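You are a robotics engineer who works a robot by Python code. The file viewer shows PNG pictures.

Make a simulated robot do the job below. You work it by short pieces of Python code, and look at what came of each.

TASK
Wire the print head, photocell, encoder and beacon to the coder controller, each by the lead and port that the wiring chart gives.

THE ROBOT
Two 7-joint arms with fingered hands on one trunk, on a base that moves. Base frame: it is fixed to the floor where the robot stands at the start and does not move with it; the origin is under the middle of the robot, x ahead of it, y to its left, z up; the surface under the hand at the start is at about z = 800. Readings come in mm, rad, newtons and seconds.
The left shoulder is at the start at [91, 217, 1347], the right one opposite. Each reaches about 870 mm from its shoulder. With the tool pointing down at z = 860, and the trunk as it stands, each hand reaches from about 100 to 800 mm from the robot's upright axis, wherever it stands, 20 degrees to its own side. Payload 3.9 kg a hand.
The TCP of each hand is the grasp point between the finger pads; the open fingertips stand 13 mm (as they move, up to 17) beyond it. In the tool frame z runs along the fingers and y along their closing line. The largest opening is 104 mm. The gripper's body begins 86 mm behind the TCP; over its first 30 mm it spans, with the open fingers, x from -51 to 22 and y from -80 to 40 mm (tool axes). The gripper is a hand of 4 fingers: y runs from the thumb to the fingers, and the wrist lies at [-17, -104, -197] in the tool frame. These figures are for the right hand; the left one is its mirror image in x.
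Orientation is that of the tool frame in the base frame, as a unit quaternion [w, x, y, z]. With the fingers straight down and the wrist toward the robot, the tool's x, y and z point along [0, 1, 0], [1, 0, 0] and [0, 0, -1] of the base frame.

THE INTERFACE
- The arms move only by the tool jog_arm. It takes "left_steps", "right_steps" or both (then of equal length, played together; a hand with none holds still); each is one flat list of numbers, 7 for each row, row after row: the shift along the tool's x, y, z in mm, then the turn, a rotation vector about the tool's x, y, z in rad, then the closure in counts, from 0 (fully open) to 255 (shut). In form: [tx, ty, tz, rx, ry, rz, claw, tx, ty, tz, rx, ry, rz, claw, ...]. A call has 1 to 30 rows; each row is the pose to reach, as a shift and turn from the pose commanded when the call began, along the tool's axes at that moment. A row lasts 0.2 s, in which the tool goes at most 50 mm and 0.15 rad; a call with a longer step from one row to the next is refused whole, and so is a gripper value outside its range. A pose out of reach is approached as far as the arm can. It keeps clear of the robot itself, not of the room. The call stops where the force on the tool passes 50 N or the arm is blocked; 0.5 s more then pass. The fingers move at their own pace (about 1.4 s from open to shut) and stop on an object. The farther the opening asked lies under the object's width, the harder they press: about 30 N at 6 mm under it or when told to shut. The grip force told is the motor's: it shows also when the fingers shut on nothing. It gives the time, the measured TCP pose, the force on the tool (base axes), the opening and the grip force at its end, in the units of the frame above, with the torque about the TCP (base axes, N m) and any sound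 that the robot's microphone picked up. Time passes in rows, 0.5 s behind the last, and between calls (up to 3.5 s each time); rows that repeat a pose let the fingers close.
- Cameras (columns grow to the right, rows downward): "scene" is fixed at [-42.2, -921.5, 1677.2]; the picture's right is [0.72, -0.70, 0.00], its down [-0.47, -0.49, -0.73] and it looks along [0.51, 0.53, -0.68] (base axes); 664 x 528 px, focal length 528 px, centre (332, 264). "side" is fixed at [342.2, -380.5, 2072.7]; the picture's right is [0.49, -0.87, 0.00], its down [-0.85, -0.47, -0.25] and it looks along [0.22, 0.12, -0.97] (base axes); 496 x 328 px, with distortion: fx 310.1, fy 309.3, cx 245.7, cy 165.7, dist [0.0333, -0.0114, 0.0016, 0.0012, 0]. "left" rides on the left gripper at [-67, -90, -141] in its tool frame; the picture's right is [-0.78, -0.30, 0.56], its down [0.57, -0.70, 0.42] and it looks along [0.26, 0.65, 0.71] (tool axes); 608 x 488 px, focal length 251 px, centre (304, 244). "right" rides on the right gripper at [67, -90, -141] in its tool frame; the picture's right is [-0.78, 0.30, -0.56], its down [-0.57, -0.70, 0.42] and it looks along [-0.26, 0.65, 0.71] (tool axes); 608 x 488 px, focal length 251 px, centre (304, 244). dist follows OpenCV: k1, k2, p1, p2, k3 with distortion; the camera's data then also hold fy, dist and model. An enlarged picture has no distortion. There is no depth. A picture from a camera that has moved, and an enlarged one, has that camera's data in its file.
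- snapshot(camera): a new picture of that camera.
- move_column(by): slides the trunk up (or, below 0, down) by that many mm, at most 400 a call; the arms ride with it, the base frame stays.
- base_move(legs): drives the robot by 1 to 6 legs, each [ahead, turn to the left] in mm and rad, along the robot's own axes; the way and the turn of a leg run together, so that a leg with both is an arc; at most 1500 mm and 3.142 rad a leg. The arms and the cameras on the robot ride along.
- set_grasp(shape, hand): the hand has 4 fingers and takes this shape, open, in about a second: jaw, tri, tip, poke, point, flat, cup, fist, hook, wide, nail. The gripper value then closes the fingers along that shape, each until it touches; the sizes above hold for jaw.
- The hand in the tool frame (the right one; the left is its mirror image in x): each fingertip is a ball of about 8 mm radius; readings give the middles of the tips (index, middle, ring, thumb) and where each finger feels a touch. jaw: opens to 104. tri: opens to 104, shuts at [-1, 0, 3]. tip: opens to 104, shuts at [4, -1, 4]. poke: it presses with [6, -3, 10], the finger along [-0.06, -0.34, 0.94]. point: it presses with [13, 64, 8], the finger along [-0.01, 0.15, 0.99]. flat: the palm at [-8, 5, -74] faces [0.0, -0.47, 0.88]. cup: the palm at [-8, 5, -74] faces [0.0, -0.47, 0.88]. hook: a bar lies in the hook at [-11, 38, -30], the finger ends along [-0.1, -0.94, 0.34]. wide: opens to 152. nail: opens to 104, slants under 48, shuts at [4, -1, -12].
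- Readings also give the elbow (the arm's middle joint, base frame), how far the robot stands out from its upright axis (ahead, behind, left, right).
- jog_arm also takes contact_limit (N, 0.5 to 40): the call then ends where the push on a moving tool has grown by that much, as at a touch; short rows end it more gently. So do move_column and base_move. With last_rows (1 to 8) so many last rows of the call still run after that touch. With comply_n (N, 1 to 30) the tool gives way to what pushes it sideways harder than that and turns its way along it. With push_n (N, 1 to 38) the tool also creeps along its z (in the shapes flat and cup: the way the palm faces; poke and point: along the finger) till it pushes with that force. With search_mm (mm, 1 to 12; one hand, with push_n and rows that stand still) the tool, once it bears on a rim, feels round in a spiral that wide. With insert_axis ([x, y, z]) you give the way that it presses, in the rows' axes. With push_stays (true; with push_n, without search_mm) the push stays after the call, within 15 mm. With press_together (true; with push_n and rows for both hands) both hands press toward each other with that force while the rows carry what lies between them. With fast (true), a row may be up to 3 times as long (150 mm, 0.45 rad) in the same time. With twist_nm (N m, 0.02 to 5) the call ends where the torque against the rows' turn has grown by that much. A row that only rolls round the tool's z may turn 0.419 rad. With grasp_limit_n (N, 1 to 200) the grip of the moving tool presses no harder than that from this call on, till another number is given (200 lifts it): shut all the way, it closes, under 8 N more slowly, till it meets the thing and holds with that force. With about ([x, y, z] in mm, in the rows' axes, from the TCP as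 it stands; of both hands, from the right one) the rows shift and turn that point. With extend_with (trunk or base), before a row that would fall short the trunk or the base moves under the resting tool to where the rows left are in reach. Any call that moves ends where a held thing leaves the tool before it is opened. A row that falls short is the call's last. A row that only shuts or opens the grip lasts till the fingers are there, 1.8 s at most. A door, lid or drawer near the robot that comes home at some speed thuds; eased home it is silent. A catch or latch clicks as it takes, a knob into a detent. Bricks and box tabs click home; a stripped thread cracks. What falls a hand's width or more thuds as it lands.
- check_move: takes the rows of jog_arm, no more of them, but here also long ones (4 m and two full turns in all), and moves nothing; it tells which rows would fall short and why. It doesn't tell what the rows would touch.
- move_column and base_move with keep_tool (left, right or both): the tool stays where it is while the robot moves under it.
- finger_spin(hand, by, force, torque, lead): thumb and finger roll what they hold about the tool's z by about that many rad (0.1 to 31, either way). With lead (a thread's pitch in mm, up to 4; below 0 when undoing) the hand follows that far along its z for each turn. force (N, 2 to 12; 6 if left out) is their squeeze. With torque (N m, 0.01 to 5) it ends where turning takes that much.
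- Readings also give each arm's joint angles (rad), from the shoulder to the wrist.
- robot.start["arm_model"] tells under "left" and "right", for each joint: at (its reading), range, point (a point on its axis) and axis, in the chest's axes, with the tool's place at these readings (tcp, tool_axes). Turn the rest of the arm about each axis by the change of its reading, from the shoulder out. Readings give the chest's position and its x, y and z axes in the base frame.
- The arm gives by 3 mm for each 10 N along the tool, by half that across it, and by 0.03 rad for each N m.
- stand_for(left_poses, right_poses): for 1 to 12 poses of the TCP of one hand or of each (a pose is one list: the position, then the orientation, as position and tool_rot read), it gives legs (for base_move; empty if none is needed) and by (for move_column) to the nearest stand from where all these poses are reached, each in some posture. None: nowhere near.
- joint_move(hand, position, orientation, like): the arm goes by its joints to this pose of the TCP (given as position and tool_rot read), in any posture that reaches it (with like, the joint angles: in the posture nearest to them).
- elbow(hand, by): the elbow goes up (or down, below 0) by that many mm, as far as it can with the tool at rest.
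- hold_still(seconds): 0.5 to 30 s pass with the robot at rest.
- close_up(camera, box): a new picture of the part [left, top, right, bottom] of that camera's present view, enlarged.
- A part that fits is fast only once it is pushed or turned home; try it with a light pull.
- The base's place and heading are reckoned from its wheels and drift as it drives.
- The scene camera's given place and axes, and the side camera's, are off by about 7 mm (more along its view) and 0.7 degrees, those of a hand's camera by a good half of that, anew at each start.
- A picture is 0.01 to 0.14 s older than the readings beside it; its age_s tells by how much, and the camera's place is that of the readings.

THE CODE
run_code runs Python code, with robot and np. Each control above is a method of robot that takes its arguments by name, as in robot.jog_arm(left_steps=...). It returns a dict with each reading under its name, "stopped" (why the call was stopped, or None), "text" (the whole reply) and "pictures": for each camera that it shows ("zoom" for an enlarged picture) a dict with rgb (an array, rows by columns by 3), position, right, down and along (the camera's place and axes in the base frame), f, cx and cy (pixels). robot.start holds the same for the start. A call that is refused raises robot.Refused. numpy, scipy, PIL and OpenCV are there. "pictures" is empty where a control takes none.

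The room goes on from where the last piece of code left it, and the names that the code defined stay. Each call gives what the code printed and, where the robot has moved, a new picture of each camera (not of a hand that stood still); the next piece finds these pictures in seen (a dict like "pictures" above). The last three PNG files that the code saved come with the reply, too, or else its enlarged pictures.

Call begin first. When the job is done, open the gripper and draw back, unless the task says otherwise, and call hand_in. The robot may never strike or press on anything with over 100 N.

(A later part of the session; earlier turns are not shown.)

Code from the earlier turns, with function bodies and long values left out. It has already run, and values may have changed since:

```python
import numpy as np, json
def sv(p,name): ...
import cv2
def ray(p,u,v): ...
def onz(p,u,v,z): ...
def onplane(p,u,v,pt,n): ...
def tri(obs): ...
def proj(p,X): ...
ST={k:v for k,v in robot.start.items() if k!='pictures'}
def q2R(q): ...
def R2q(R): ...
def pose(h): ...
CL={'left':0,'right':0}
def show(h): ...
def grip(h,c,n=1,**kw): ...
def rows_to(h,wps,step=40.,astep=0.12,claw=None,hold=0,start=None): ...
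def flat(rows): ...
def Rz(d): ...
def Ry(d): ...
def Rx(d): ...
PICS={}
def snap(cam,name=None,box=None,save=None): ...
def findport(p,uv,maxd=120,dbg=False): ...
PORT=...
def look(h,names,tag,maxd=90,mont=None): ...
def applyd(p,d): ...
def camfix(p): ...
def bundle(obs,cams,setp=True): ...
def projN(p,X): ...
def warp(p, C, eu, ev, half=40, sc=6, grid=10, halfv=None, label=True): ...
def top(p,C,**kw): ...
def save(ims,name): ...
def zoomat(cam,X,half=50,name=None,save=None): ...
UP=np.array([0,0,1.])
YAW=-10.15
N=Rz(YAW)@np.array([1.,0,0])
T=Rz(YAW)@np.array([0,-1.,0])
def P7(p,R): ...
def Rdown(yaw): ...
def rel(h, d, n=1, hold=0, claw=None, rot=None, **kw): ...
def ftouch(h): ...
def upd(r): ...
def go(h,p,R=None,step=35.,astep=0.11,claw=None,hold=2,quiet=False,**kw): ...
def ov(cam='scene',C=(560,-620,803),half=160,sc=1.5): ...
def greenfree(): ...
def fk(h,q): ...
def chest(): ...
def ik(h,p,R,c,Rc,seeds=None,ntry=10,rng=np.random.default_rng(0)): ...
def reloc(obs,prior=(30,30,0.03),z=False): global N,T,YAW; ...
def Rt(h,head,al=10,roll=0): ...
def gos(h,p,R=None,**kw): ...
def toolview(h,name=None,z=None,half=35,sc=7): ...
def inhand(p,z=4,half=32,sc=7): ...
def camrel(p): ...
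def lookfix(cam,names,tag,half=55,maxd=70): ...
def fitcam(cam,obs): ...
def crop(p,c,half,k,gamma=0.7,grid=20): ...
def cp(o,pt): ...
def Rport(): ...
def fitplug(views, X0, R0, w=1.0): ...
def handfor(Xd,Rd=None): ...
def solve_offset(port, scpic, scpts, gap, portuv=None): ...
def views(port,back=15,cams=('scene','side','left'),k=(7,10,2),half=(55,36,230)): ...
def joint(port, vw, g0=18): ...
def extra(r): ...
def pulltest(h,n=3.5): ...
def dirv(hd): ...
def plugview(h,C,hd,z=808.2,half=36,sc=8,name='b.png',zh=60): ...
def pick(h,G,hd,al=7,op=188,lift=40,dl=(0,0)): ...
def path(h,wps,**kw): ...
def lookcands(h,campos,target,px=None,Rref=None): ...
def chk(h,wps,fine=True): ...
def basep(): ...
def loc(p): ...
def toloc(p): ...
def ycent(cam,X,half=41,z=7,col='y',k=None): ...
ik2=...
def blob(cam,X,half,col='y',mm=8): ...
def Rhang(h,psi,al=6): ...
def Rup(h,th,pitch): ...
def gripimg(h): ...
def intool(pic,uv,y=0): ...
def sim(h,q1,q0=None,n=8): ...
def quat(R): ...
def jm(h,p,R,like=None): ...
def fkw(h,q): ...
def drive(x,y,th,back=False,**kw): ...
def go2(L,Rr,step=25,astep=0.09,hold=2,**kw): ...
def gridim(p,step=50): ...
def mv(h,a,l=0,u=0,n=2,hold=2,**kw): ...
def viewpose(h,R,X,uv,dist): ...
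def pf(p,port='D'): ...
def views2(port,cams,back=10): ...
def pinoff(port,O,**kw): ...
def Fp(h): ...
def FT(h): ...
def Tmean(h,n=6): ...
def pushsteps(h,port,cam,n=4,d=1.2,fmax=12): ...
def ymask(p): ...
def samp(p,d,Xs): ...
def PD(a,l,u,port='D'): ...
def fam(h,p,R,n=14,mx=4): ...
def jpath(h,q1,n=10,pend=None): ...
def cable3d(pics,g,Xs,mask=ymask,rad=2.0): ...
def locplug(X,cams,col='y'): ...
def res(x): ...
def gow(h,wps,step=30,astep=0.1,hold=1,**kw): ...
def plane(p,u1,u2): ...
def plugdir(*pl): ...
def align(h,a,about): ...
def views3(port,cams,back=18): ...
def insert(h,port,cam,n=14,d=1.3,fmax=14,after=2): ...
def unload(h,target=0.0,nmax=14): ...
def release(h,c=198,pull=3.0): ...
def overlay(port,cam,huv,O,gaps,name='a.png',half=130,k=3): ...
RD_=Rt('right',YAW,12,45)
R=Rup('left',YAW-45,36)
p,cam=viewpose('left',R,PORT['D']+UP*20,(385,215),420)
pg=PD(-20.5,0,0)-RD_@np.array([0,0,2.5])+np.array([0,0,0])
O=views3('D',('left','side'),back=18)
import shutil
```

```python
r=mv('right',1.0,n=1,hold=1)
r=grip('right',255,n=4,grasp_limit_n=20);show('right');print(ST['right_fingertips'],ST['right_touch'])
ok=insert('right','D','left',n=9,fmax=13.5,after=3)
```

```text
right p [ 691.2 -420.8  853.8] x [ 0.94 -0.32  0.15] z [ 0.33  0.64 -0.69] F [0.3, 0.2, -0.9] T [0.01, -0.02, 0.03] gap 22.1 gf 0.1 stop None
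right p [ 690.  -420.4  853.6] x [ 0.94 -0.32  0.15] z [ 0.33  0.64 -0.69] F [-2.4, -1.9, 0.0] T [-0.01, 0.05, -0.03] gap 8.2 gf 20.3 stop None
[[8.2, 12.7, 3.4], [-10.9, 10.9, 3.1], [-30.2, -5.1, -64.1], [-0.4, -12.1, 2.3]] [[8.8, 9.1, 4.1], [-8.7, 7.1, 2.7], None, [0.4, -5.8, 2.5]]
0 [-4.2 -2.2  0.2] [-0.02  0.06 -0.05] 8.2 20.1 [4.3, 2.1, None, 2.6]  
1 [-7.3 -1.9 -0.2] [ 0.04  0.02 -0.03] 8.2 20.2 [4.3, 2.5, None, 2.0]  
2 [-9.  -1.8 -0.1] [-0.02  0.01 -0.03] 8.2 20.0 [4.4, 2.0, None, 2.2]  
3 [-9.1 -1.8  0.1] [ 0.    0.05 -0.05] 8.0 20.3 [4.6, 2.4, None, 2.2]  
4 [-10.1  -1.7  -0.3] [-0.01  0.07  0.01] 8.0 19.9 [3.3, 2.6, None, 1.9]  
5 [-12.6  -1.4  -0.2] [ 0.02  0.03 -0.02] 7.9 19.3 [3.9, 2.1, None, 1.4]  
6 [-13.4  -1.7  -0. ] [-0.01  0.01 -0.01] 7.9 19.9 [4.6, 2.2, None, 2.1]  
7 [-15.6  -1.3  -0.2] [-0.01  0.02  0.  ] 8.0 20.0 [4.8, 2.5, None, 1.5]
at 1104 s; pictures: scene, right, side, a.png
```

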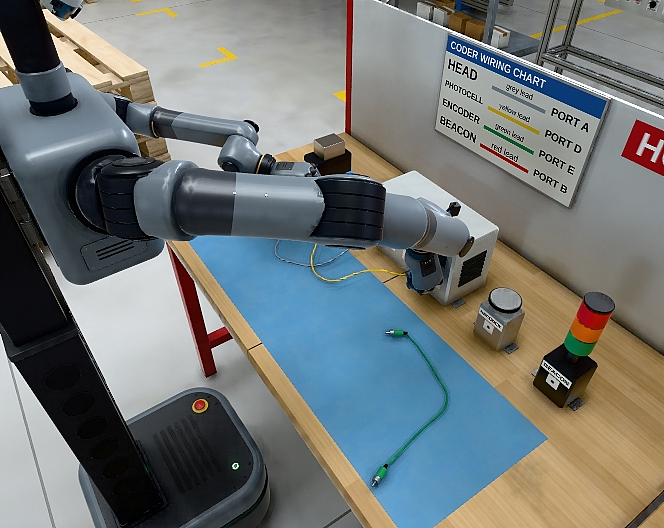

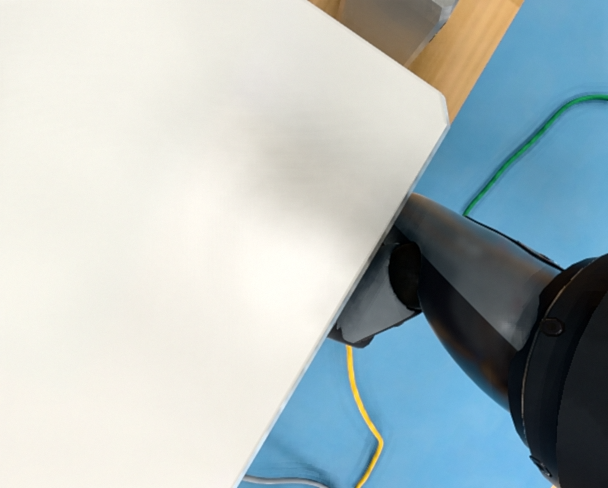

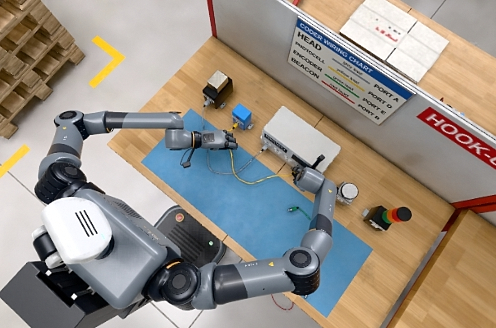

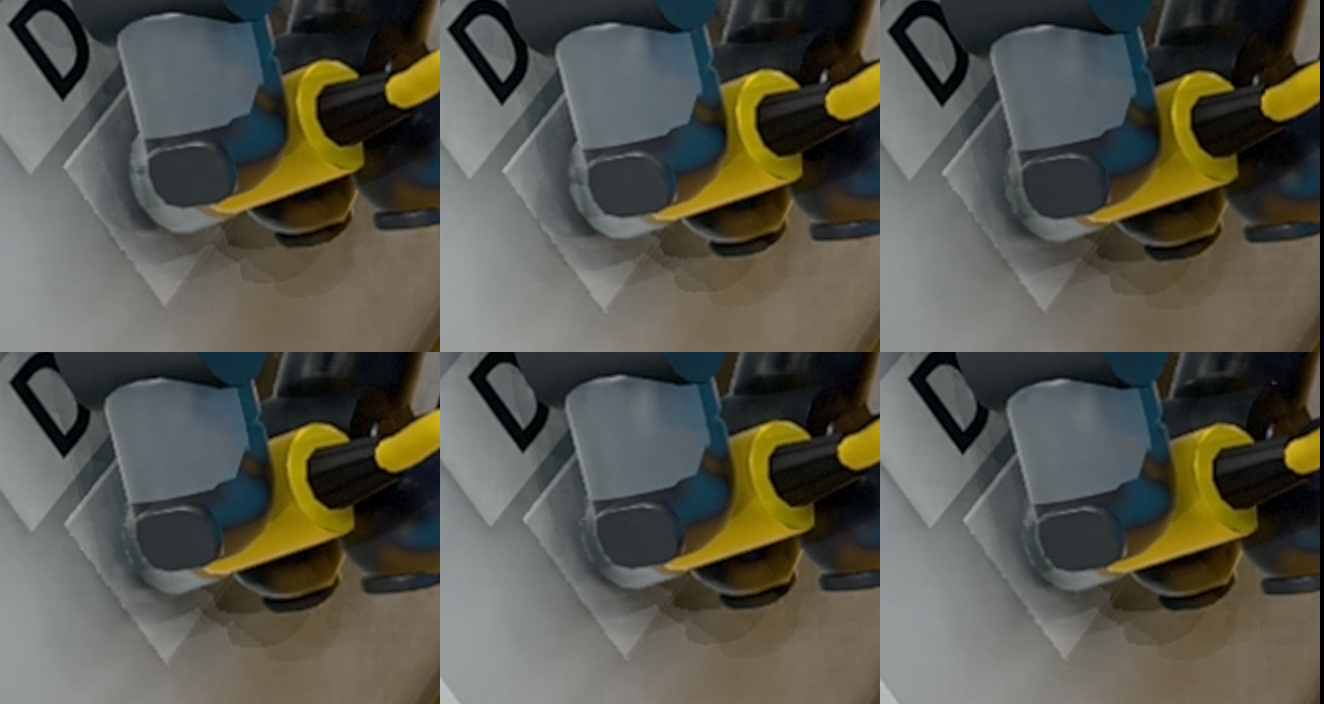

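```python
release('right',pull=2.5)
O=views3('D',('left',),back=12)
```

```text
force [ 4.2 -0.4 -0.1] steps 9
right p [ 690.6 -422.6  852.1] x [ 0.94 -0.32  0.14] z [ 0.33  0.64 -0.69] F [4.2, -1.4, -0.1] T [0.02, 0.01, -0.01] gap 7.9 gf 19.6 stop None
    right_touch: [[9.0, 7.6, 3.2], [-8.1, 7.0, 2.7], -, [0.5, -6.1, 1.5]]
right p [ 676.7 -439.8  874.5] x [ 0.94 -0.32  0.15] z [ 0.33  0.64 -0.69] F [0.3, -0.7, 0.1] T [0.0, -0.04, -0.05] gap 23.8 gf 0.1 stop None
right p [ 639.  -432.7  923.8] x [ 0.94 -0.32  0.15] z [ 0.33  0.64 -0.69] F [0.2, 0.2, -0.4] T [0.02, 0.01, 0.01] gap 23.8 gf 0.1 stop None
    right_mean force: [-0.25, 0.04, -0.3]
{'left': (175, 139, 3)}
at 1119 s; pictures: scene, right, side, a.png
```

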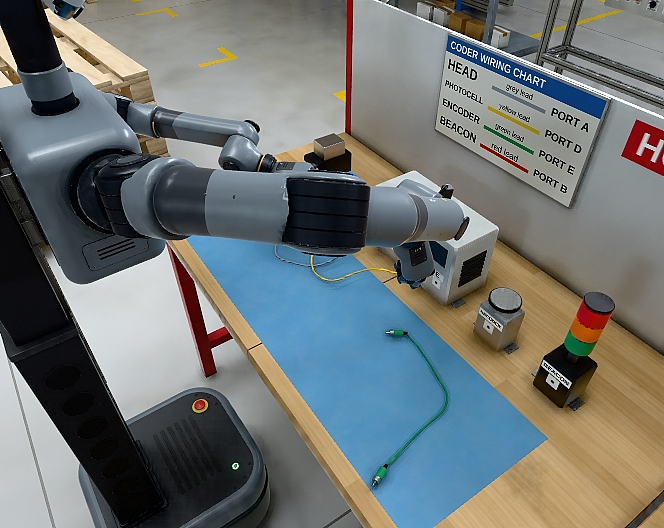

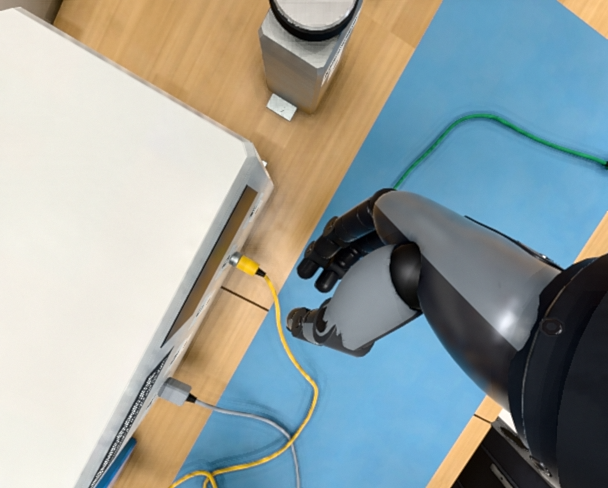

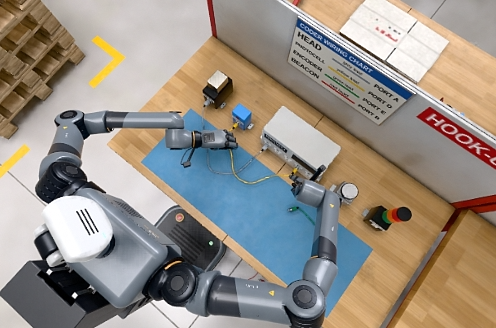

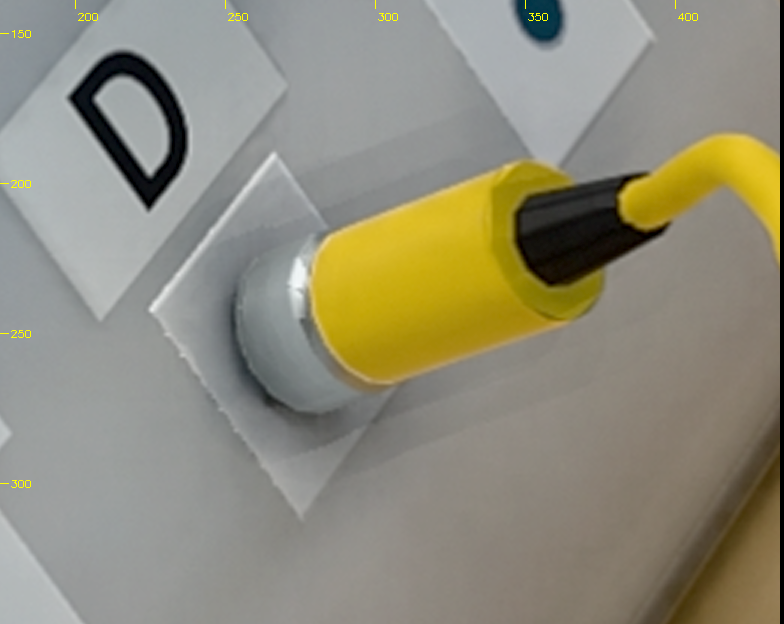

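```python
overlay('D','left',(291,334),O,[-0.5,0,0.7,1.4])
```

```text
at 1119 s; pictures: a.png
```

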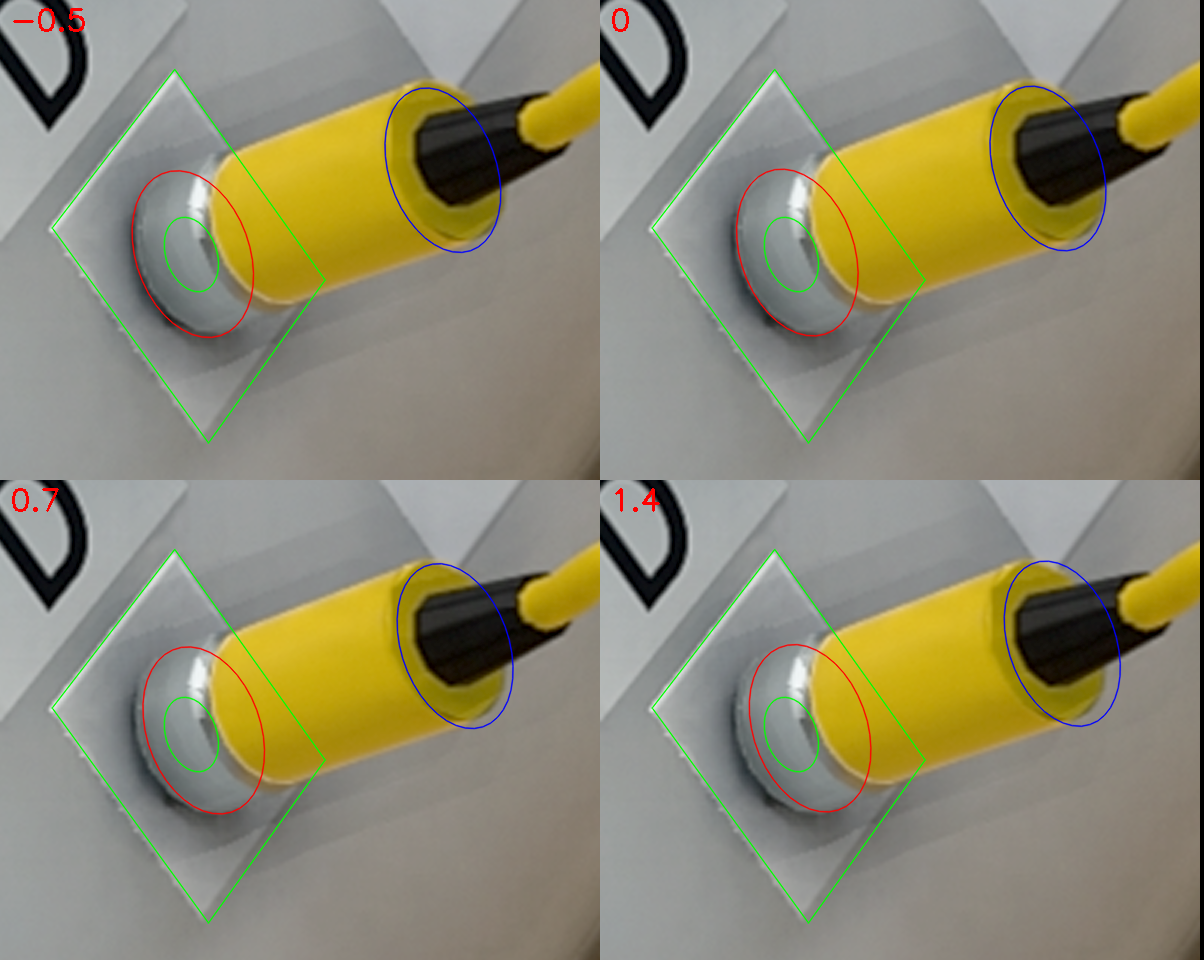

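```python
a=zoomat('scene',[565,-490,808],40,'s');b=zoomat('scene',[310,-682,808],40,'s2')
save([top(a,[565,-490,808.2],half=45,sc=6,grid=10),top(b,[310,-682,808.2],half=45,sc=6,grid=10)],'a.png')
print(ST['right_joint angles'])
for hd_ in(135,-45):
    print(hd_);fam('right',np.array([565,-490,805.]),Rt('right',hd_,0,0))
for hd_,ro in((90,30),(60,40),(0,60)):
    print('high',hd_,ro);fam('right',PD(-250,50,390),Rt('right',YAW+hd_,0,ro),mx=3)
for al in(60,45):
    print('left',al);fam('left',PD(-250,50,110),Rt('left',YAW-90,al,15),mx=3)
```

```text
[1.539, 1.445, -1.995, 1.628, -1.211, 0.798, -1.134]
135
    0.0 [ 0.55  1.47 -1.07  1.8   1.94 -0.53 -0.86] 0.71 [ 166. -499. 1202.]
    0.0 [ 0.31  1.34 -0.87  1.44 -0.96  0.68  1.79] 1.07 [ 147. -495. 1154.]
    0.0 [ 0.83  1.48 -1.64  1.55 -0.37  0.46  1.44] 0.93 [ 187. -493. 1220.]
    0.0 [ 0.06  1.13 -0.35  1.78  1.51 -0.9  -0.77] 0.73 [ 112. -479. 1097.]
-45
    0.0 [ 1.37  0.96 -1.99  1.26 -1.54  1.44 -0.38] 0.57 [ 329. -384. 1232.]
    1.82 [ 0.42 -0.18  0.3   1.29 -0.85 -1.92  1.96] 0.09 [ 209. -168.  976.]
    2.0 [ 0.39 -0.2   0.49  1.61  2.13  1.93 -1.56] 0.07 [ 201. -170.  971.]
    3.38 [ 0.69  0.94 -1.07  1.63  1.   -1.93  2.98] 0.02 [ 252. -420. 1103.]
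high 90 30
    0.04 [ 2.48  1.64 -2.04  1.96 -1.06  1.61 -2.45] 0.4 [ 150. -457. 1405.]
    0.12 [-0.59  2.22  1.04  1.82 -0.99  1.62 -2.5 ] 0.35 [ 140. -445. 1399.]
    0.12 [-0.54  2.19  1.2   2.13  2.25 -1.61  0.98] 0.37 [ 130. -448. 1400.]
high 60 40
    0.14 [ 2.48  1.64 -2.11  1.9  -0.97  1.7  -2.  ] 0.31 [ 152. -456. 1405.]
    0.19 [-0.46  2.23  1.06  2.05  2.4  -1.68  1.41] 0.33 [ 130. -442. 1408.]
    0.23 [ 2.54  1.66 -1.96  2.2   2.31 -1.68  1.47] 0.32 [ 141. -457. 1408.]
high 0 60
    0.01 [ 1.02  2.07 -0.72  2.07 -0.69  1.5  -1.13] 0.44 [  68. -484. 1359.]
    0.02 [-0.61  1.87  0.98  1.95 -0.8   1.58 -1.04] 0.43 [  86. -496. 1326.]
    0.19 [-0.66  1.84  1.29  2.21  2.47 -1.57  2.44] 0.3 [  77. -496. 1328.]
left 60
    0.03 [ 0.05  0.12 -1.03  2.11 -0.   -1.03  1.59] 0.41 [ 99. 231. 939.]
    0.04 [ 0.69  0.54 -1.41  2.13 -0.01 -0.89  2.43] 0.38 [ 270.  325. 1036.]
    0.06 [ 1.75  0.49 -2.17  2.08 -0.26 -0.78 -2.56] 0.39 [ 377.  234. 1292.]
left 45
    0.01 [ 1.66  0.52 -1.66  1.97 -2.41  0.78 -0.53] 0.45 [ 378.  244. 1282.]
    0.02 [ 0.26  0.1  -1.06  2.09  0.06 -1.34  1.6 ] 0.43 [162. 222. 951.]
    0.06 [ 1.05  0.53 -1.21  1.98 -2.5   1.05 -1.08] 0.36 [ 343.  296. 1122.]
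at 1119 s; pictures: a.png
```

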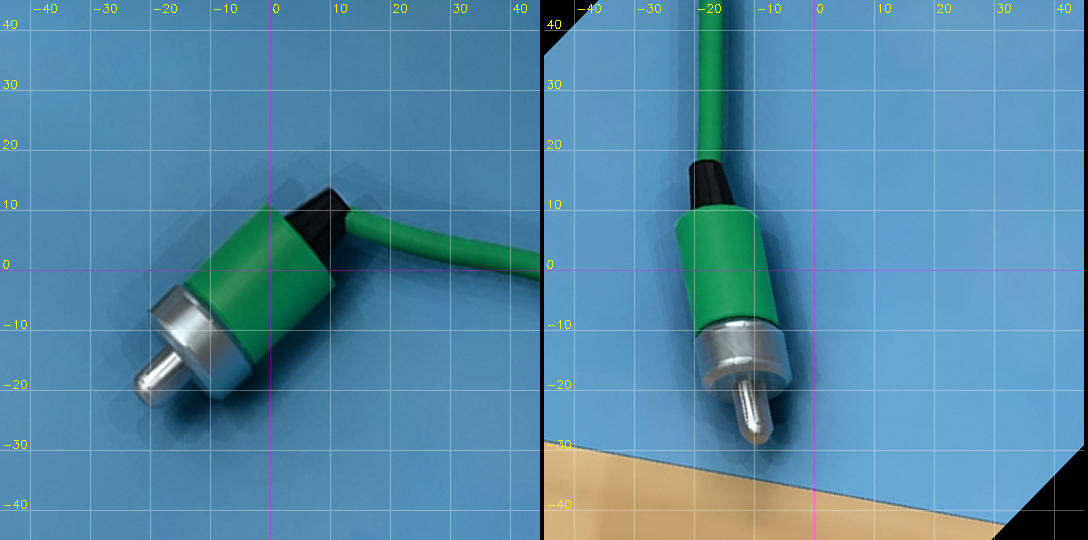

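```python
Rg=Rt('right',-45,0,0);G=np.array([560,-484.5,808.2])
r=gow('right',[(PD(-120,-50,90),Rt('right',-25,5,25)),(G+[0,0,80]-Rg@np.array([4,0,0.]),Rg)],step=25,hold=1)
r=upd(robot.set_grasp(shape='nail',hand='right'));CL['right']=0
r=grip('right',190,n=2,grasp_limit_n=5)
a=plugview('right',G,135,name='a.png')
r=go('right',G+[0,0,30]-Rg@np.array([4,0,0.]),Rg,step=20,hold=3)
a=plugview('right',G,135,name='b.png');print(ST['right_fingertips'])
```

```text
right p [ 558.1 -481.5  887.7] x [ 0.71 -0.71  0.  ] z [ 0.  0. -1.] F [0.5, 0.2, 0.1] T [0.02, 0.01, 0.02] gap 23.8 gf 0.0 stop None
   q [1.674, 1.061, -2.192, 1.477, -1.398, 1.461, -0.361] ['time_s: 1121.5']
right p [ 556.  -481.7  838.2] x [ 0.71 -0.71 -0.  ] z [-0. -0. -1.] F [-0.2, 0.2, 1.2] T [-0.01, 0.0, 0.01] gap 27.1 gf 0.1 stop None
[[9.2, 20.2, -12.5], [-11.7, -4.1, -44.7], [-30.5, -7.7, -53.8], [1.1, -22.2, -13.4]]
at 1126 s; pictures: scene, right, side, a.png, b.png
```

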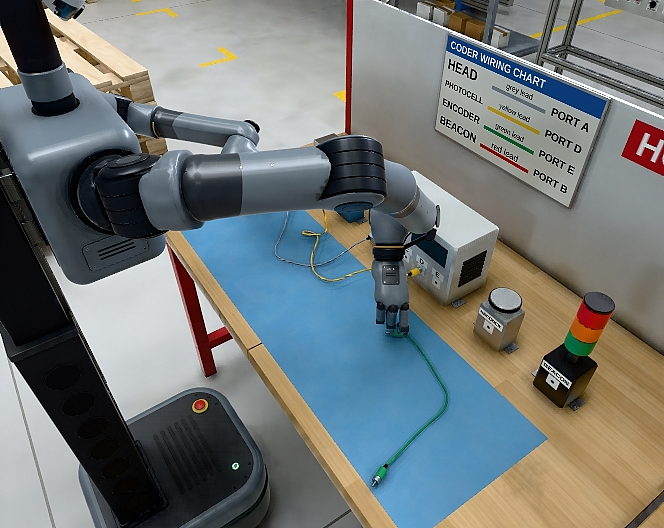

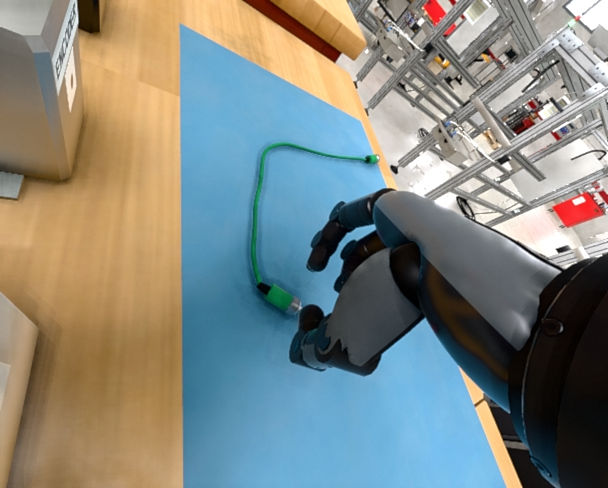

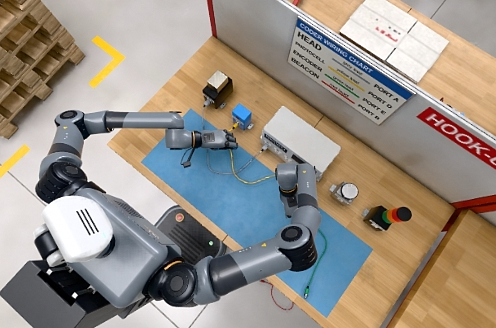

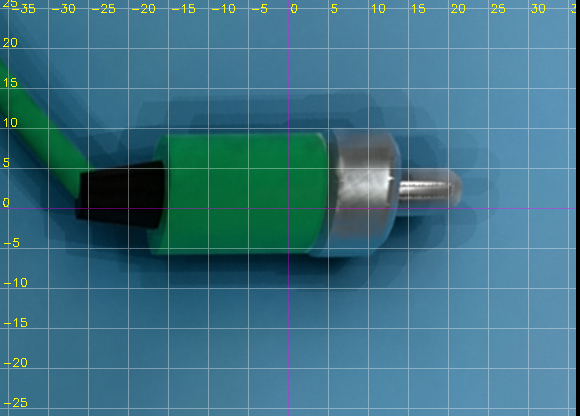

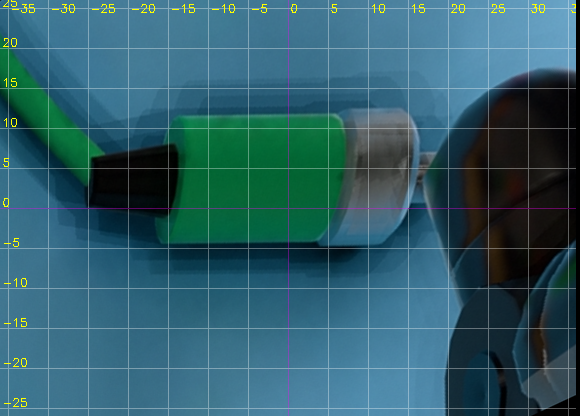

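```python
r=rel('right',[-2.7,-2.3,-22],n=4,hold=2)
a=plugview('right',G,135,name='a.png');print(pose('right')[0])
r=rel('right',[0,0,-22],n=22,hold=0,contact_limit=2.5)
a=snap('right',None,[236,245,356,341]);save([a['rgb']],'b.png')
```

```text
right p [ 554.  -484.3  815.9] x [ 0.71 -0.71 -0.  ] z [-0. -0. -1.] F [0.2, -0.9, -0.4] T [0.01, 0.03, 0.01] gap 27.1 gf 0.1 stop None
    right_mean force: [-0.23, -0.17, -0.31]
[ 554.  -484.3  815.9]
right p [ 554.  -484.2  795.9] x [ 0.71 -0.71  0.  ] z [-0.   -0.01 -1.  ] F [0.2, -0.4, 2.3] T [0.0, -0.03, 0.01] gap 26.8 gf 0.0 stop stopped in row 22 (right hand): the force on the tool changed by as much as was asked; the commanded pose now lies on the row's line, as far along as the tool got
    right_touch: [-, -, -, [5.2, -16.9, -4.3]]
at 1132 s; pictures: scene, right, side, a.png, b.png
```

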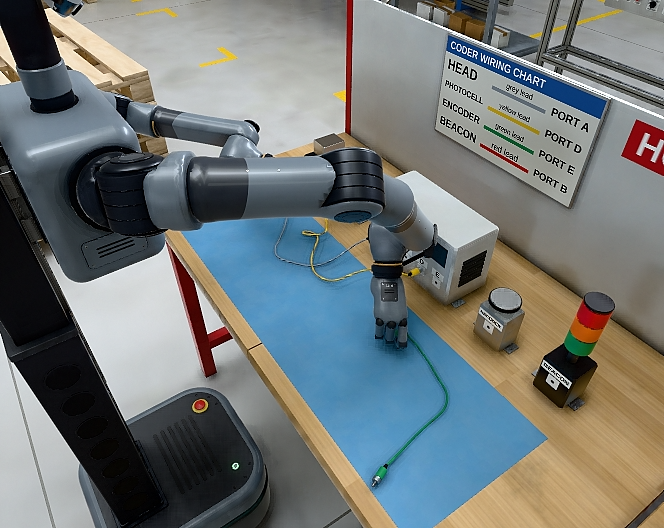

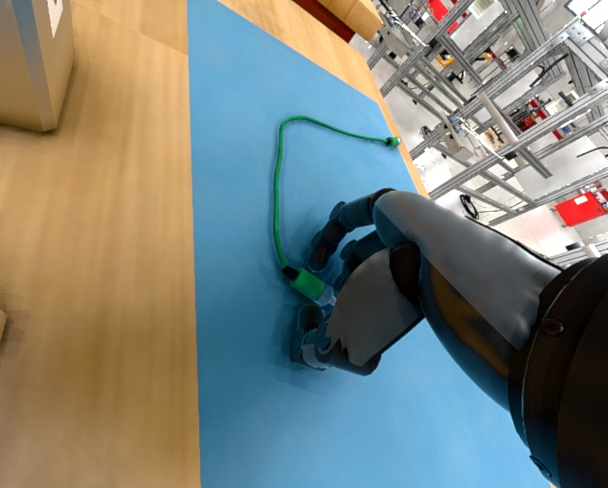

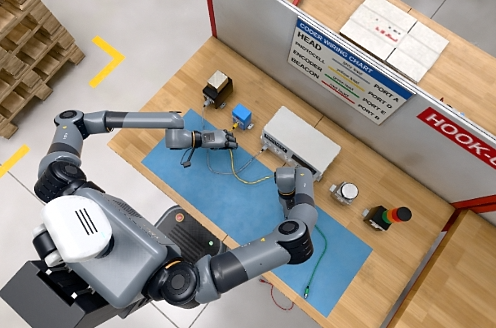

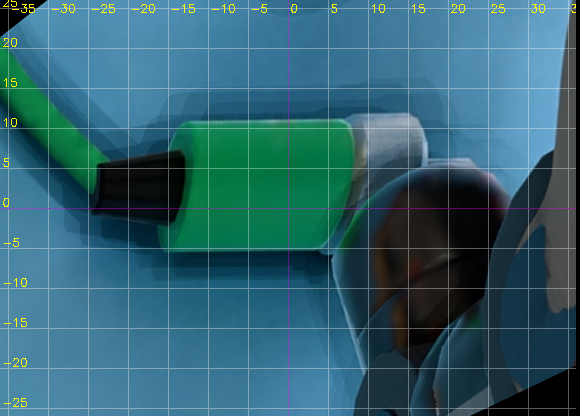

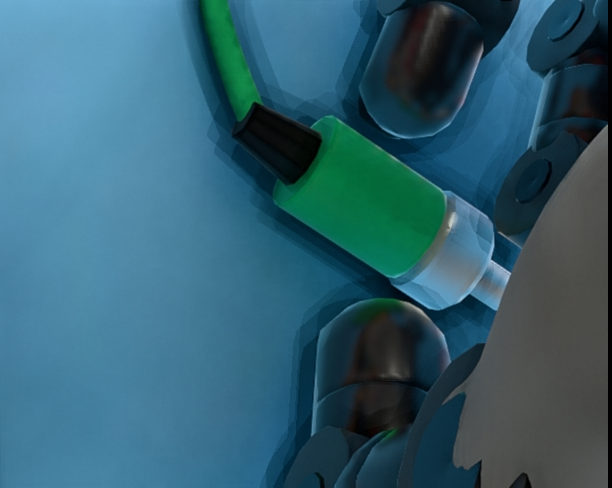

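```python
CL['right']=255
r=upd(robot.jog_arm(right_steps=[0,0,0,0,0,0,255]*4,grasp_limit_n=5,push_n=3));show('right');print(ST['right_fingertips'],r.get('right_touch'))
a0=snap('right',None,[236,245,356,341])
r=rel('right',[0,0,24],n=4,hold=2);print(ST['right_fingertips'],r.get('right_touch'))
a=snap('right',None,[236,245,356,341]);save([a0['rgb'],a['rgb']],'b.png')
```

```text
right p [ 552.9 -485.9  795.6] x [ 0.71 -0.71  0.  ] z [-0.   -0.01 -1.  ] F [-0.1, -0.1, 3.1] T [-0.04, -0.02, 0.01] gap 10.6 gf 5.2 stop None
[[7.9, 9.8, -11.6], [-11.1, -2.9, -54.4], [-29.8, -5.7, -62.2], [0.6, -15.7, -13.9]] [[6.8, 6.2, -11.0], None, None, [2.4, -9.0, -9.9]]
right p [ 552.8 -484.7  816.3] x [ 0.71 -0.71 -0.  ] z [-0. -0. -1.] F [-0.7, 0.8, -0.8] T [-0.01, 0.01, 0.0] gap 9.7 gf 2.9 stop None
    right_mean force: [-0.16, -0.08, -0.29]
    right_touch: [[6.9, 4.5, -11.9], -, -, [-0.4, -8.6, -12.8]]
[[7.9, 9.8, -11.6], [-10.9, -3.0, -53.2], [-30.4, -5.8, -60.3], [-0.4, -17.0, -12.8]] [[6.9, 4.5, -11.9], None, None, [-0.4, -8.6, -12.8]]
at 1136 s; pictures: scene, right, side, b.png
```

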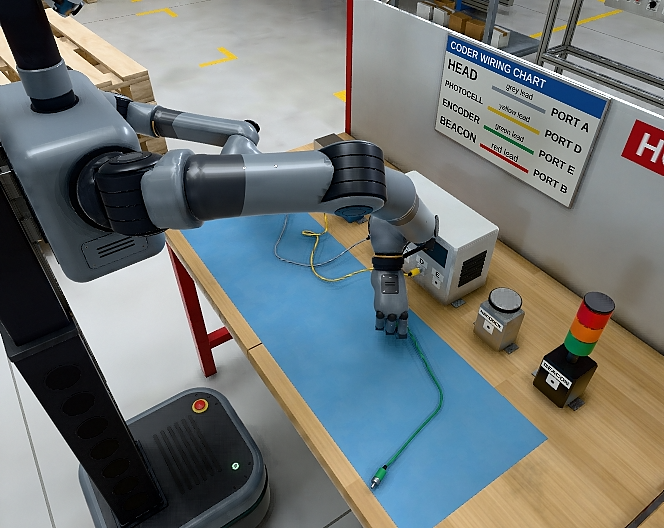

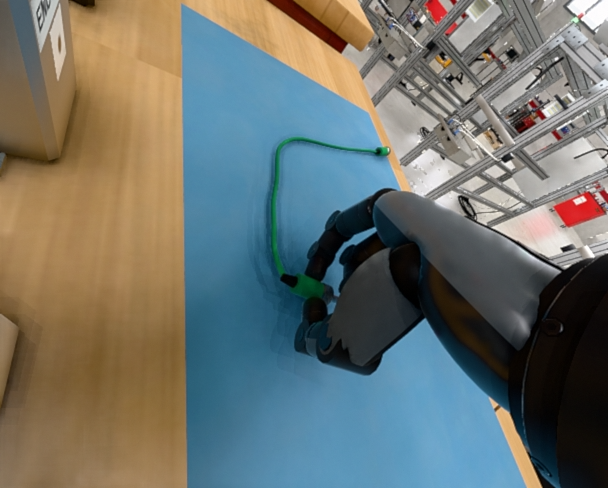

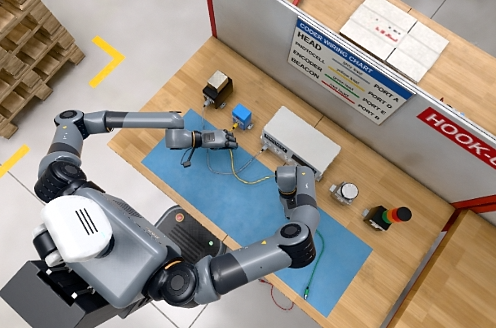

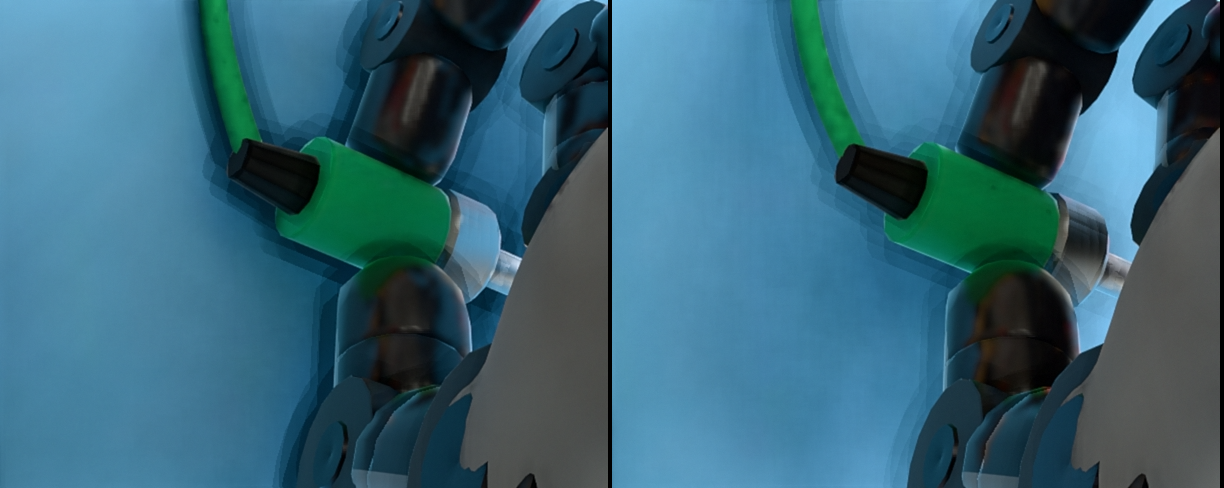

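```python
r=grip('right',255,n=2,grasp_limit_n=7);show('right')
r=gow('right',[(np.array([535,-490,900.]),Rt('right',-40,0,5)),(np.array([510,-470,1020.]),Rt('right',-30,0,25))],step=12,astep=0.05,hold=2)
print(ST['right_fingertips'],ST['right_touch'])
a=snap('right',None,[236,245,356,341]);save([a['rgb']],'b.png')
```

```text
right p [ 552.7 -484.7  816.2] x [ 0.71 -0.71 -0.  ] z [-0. -0. -1.] F [-0.8, 0.8, 0.1] T [0.03, -0.04, 0.02] gap 9.8 gf 2.8 stop None
right p [ 508.8 -470.7 1023.2] x [ 0.87 -0.5  -0.01] z [ 0.21  0.37 -0.91] F [-0.2, 0.1, -2.0] T [-0.03, -0.02, 0.0] gap 9.8 gf 3.0 stop None
   q [1.885, 1.772, -2.04, 1.983, -1.475, 1.433, -0.737] ['time_s: 1141.1']
[[7.9, 9.8, -11.6], [-10.7, -3.1, -51.6], [-30.4, -5.8, -60.3], [-0.2, -16.4, -13.9]] [[6.4, 3.6, -12.5], None, None, [0.7, -8.9, -13.3]]
at 1141 s; pictures: scene, right, side, b.png
```

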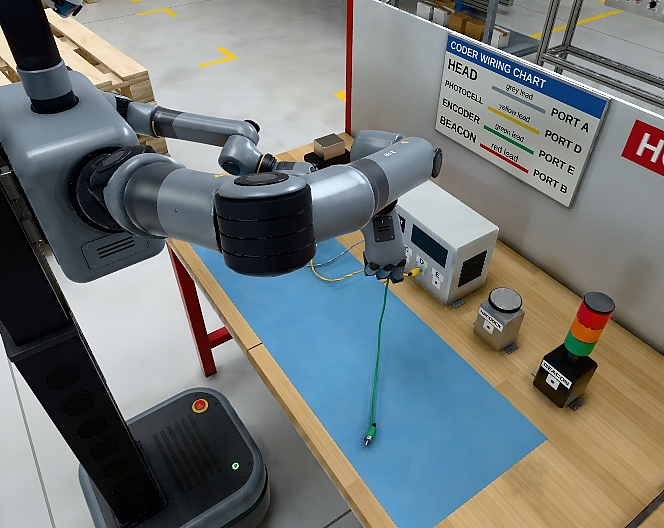

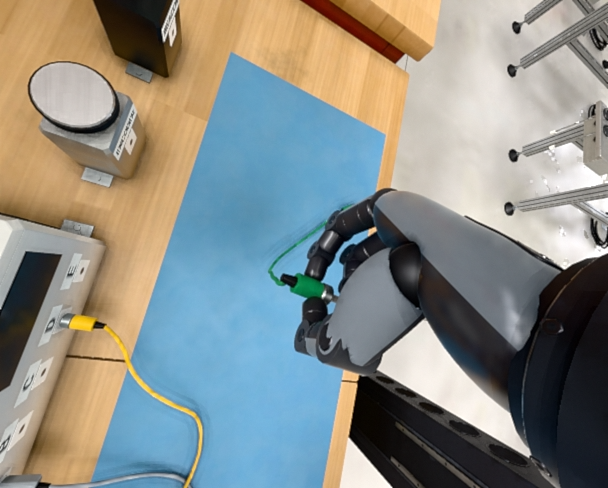

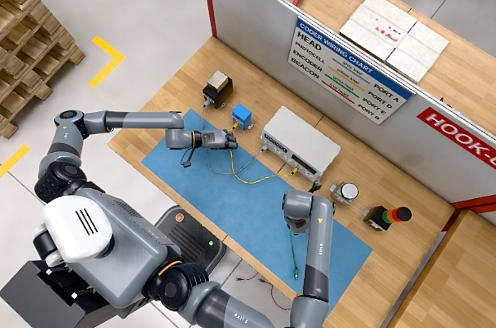

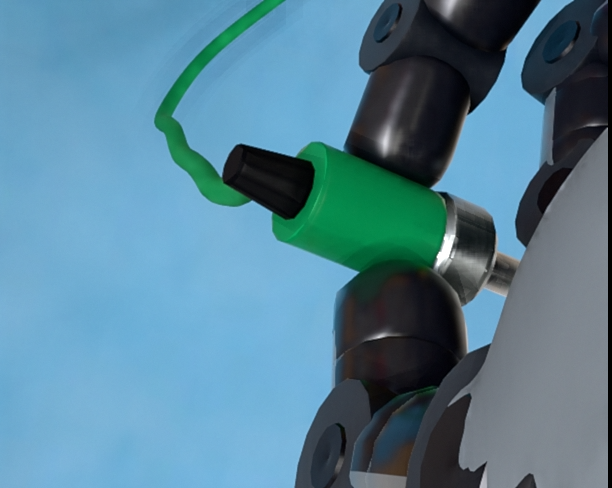

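```python
pH=PD(-235,60,385)
r=gow('right',[(np.array([480,-460,1110.]),Rt('right',-20,0,42)),(np.array([480,-400,1175.]),Rt('right',-12,0,52)),(pH,Rt('right',-8,0,58))],step=10,astep=0.04,hold=3)
print(ST['right_fingertips'],ST['right_touch'],ST['left_joint angles'])
r=upd(robot.hold_still(seconds=6))
```

```text
right p [ 490.2 -321.7 1233.8] x [ 0.99 -0.14  0.  ] z [ 0.12  0.84 -0.53] F [-0.2, 0.0, 0.4] T [-0.01, 0.02, 0.01] gap 9.4 gf 3.5 stop None
   q [2.042, 1.922, -1.73, 2.054, -0.852, 1.538, -1.061] ['time_s: 1151.9']
[[7.9, 9.8, -11.6], [-10.7, -3.1, -51.6], [-30.4, -5.8, -60.3], [-0.2, -16.4, -13.9]] [[6.7, 3.7, -12.8], None, None, [0.9, -9.2, -12.8]] [0.464, 0.922, -0.801, 1.948, -2.517, 0.293, -2.789]
at 1158 s; pictures: scene, right, side
```

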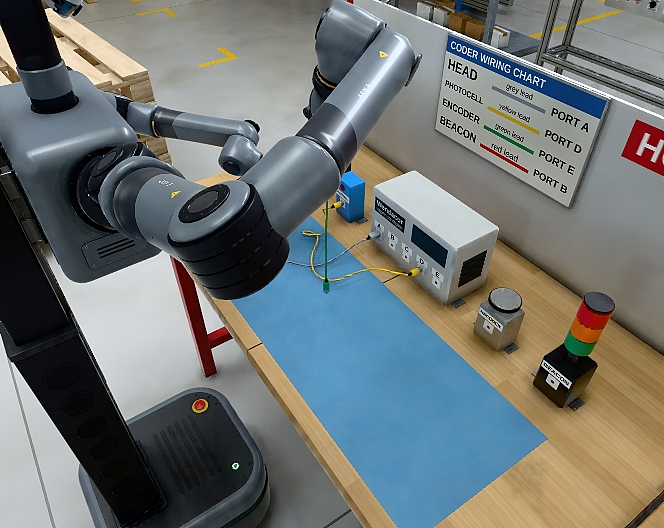

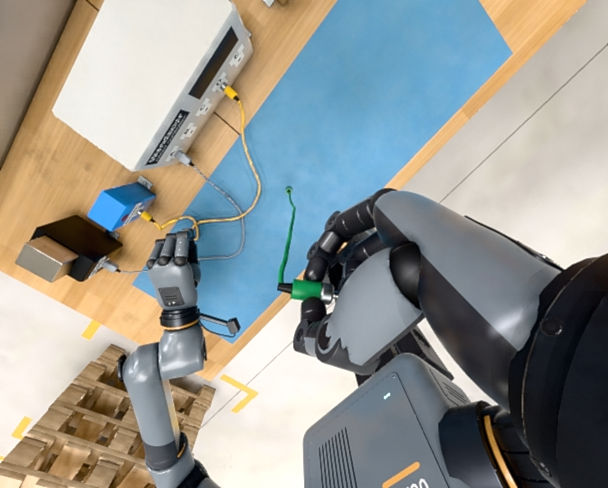

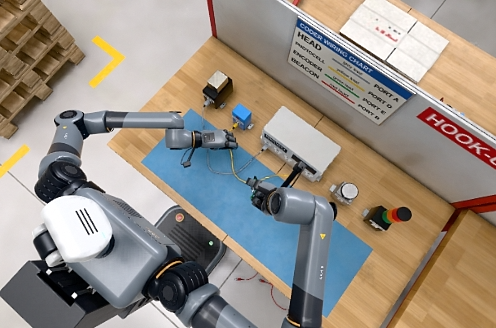

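```python
def gmask(p):
    im=p['rgb'].astype(int);return ((im[...,1]>im[...,0]+30)&(im[...,1]>im[...,2]+10)).astype(np.uint8)
X2b,ps=locplug(PD(-210,60,-5),['scene','right'],'g')
X=PD(-210,60,110)
a=zoomat('scene',X,70);b=zoomat('right',X,60)
g3=np.mgrid[-260:-160:1.5,10:110:1.5,20:220:4.].reshape(3,-1).T;X3=PORT['D']+g3@Rport().T
pts=cable3d([a,b],g3,X3,gmask)
for n0 in range(20,220,20):
    k=pts[(pts[:,2]>=n0)&(pts[:,2]<n0+20)]
    if len(k): print(n0,k.mean(0).round(),k.std(0).round(),len(k))
save([a['rgb'][:488],b['rgb']],'a.png')
```

```text
plug [ 514.49 -313.27  854.67] [-213.   73.    4.] res [0. 0.]
20 [-216.   68.   26.] [3. 4. 6.] 127
40 [-217.   67.   47.] [2. 2. 5.] 62
60 [-217.   67.   68.] [1. 1. 6.] 26
80 [-217.   66.   88.] [1. 1. 6.] 28
100 [-217.   65.  108.] [1. 1. 6.] 23
120 [-217.   64.  128.] [1. 1. 6.] 28
140 [-217.   62.  148.] [1. 1. 6.] 26
160 [-218.   60.  168.] [1. 1. 6.] 29
180 [-218.   58.  188.] [1. 1. 6.] 29
200 [-217.   58.  208.] [1. 1. 6.] 27
at 1162 s; pictures: a.png
```

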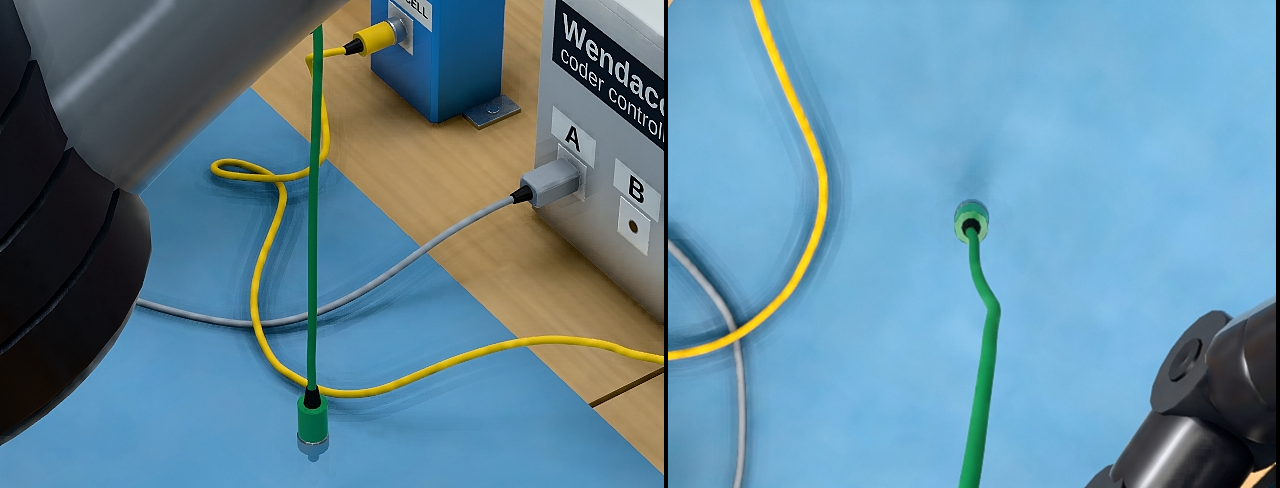

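```python
Rl=Rt('left',YAW-90,55,20);Xc=PD(-217,65,108);pg=Xc-Rl@np.array([-4,0,-33.])
ap=-T*1.0;pa=pg+ap*110+UP*10;print(pf(pg),pf(pa))
r=grip('left',160,n=1)
q1=min([o[1] for o in ik2('left',pa,Rl,ntry=20)],key=lambda q:np.abs(q-[1.2,0.7,-1.4,2,-2.4,0.6,-0.9]).sum());print(q1)
W=jpath('left',q1,pend=(pa,Rl));print([pf(w[0]).tolist() for w in W]);print(chk('left',W),chk('left',[(pa+UP*40+ap*40,Rl),(pa,Rl),(pg,Rl)]))
```

```text
[-225.   40.   87.] [-225.  150.   97.]
[ 0.8   0.9  -1.11  2.09 -2.35  0.7  -1.23]
[[-124.0, 225.0, 82.0], [-137.0, 211.0, 85.0], [-150.0, 199.0, 87.0], [-162.0, 189.0, 89.0], [-174.0, 179.0, 92.0], [-186.0, 171.0, 94.0], [-197.0, 164.0, 95.0], [-207.0, 158.0, 97.0], [-216.0, 153.0, 97.0], [-225.0, 150.0, 97.0]]
every row is in reach every row is in reach
at 1166 s; pictures: scene, left, side
```

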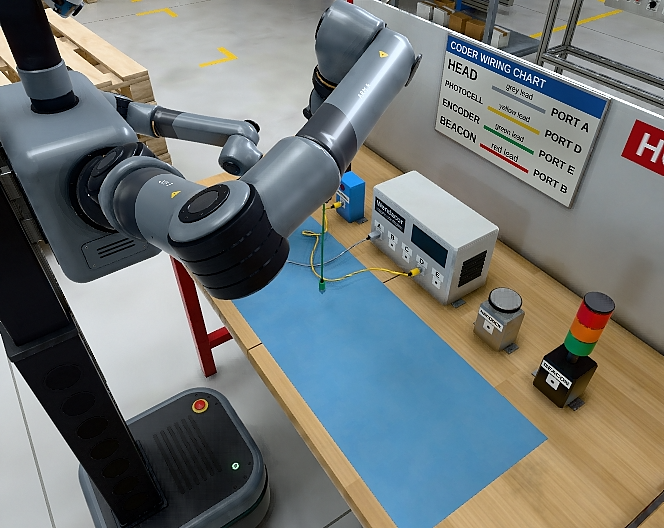

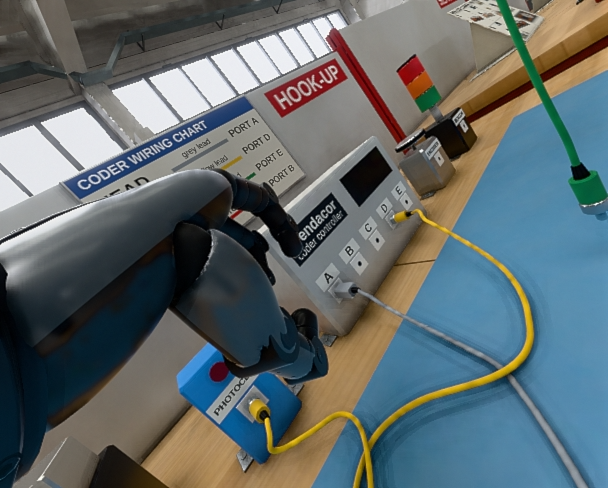

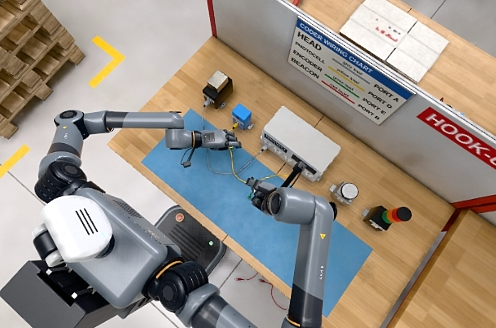

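```python
r=gow('left',W,step=30,astep=0.1,hold=2)
r=upd(robot.hold_still(seconds=8))
X=PD(-215,62,110)
for k in range(2):
    a=zoomat('scene',X,70);b=zoomat('left',X,70)
    pts=cable3d([a,b],g3,X3,gmask)
    for n0 in range(80,140,20):
        k=pts[(pts[:,2]>=n0)&(pts[:,2]<n0+20)]
        if len(k): print(n0,k.mean(0).round(),k.std(0).round(),len(k))
    r=upd(robot.hold_still(seconds=0.6))
print(ST['right_touch'])
```

```text
left p [ 517.2 -233.6  949.9] x [-0.17  0.61 -0.77] z [-0.34 -0.77 -0.54] F [0.1, -1.0, -0.5] T [-0.01, -0.02, 0.0] gap 38.0 gf 0.1 stop None
   q [0.225, 0.527, -0.602, 2.08, -2.393, 1.021, -1.829] ['time_s: 1170.0']
80 [-218.   71.   88.] [1. 2. 5.] 33
100 [-218.   70.  107.] [1. 2. 6.] 29
120 [-218.   69.  128.] [1. 2. 6.] 26
80 [-218.   71.   88.] [1. 2. 5.] 33
100 [-218.   70.  107.] [1. 2. 6.] 29
120 [-218.   69.  128.] [1. 2. 6.] 26
[[4.8, 2.6, -9.4], None, None, [1.4, -8.5, -10.8]]
at 1179 s; pictures: scene, left, side, 1655_zoom.png, 1658_zoom.png, 1660_zoom.png
```

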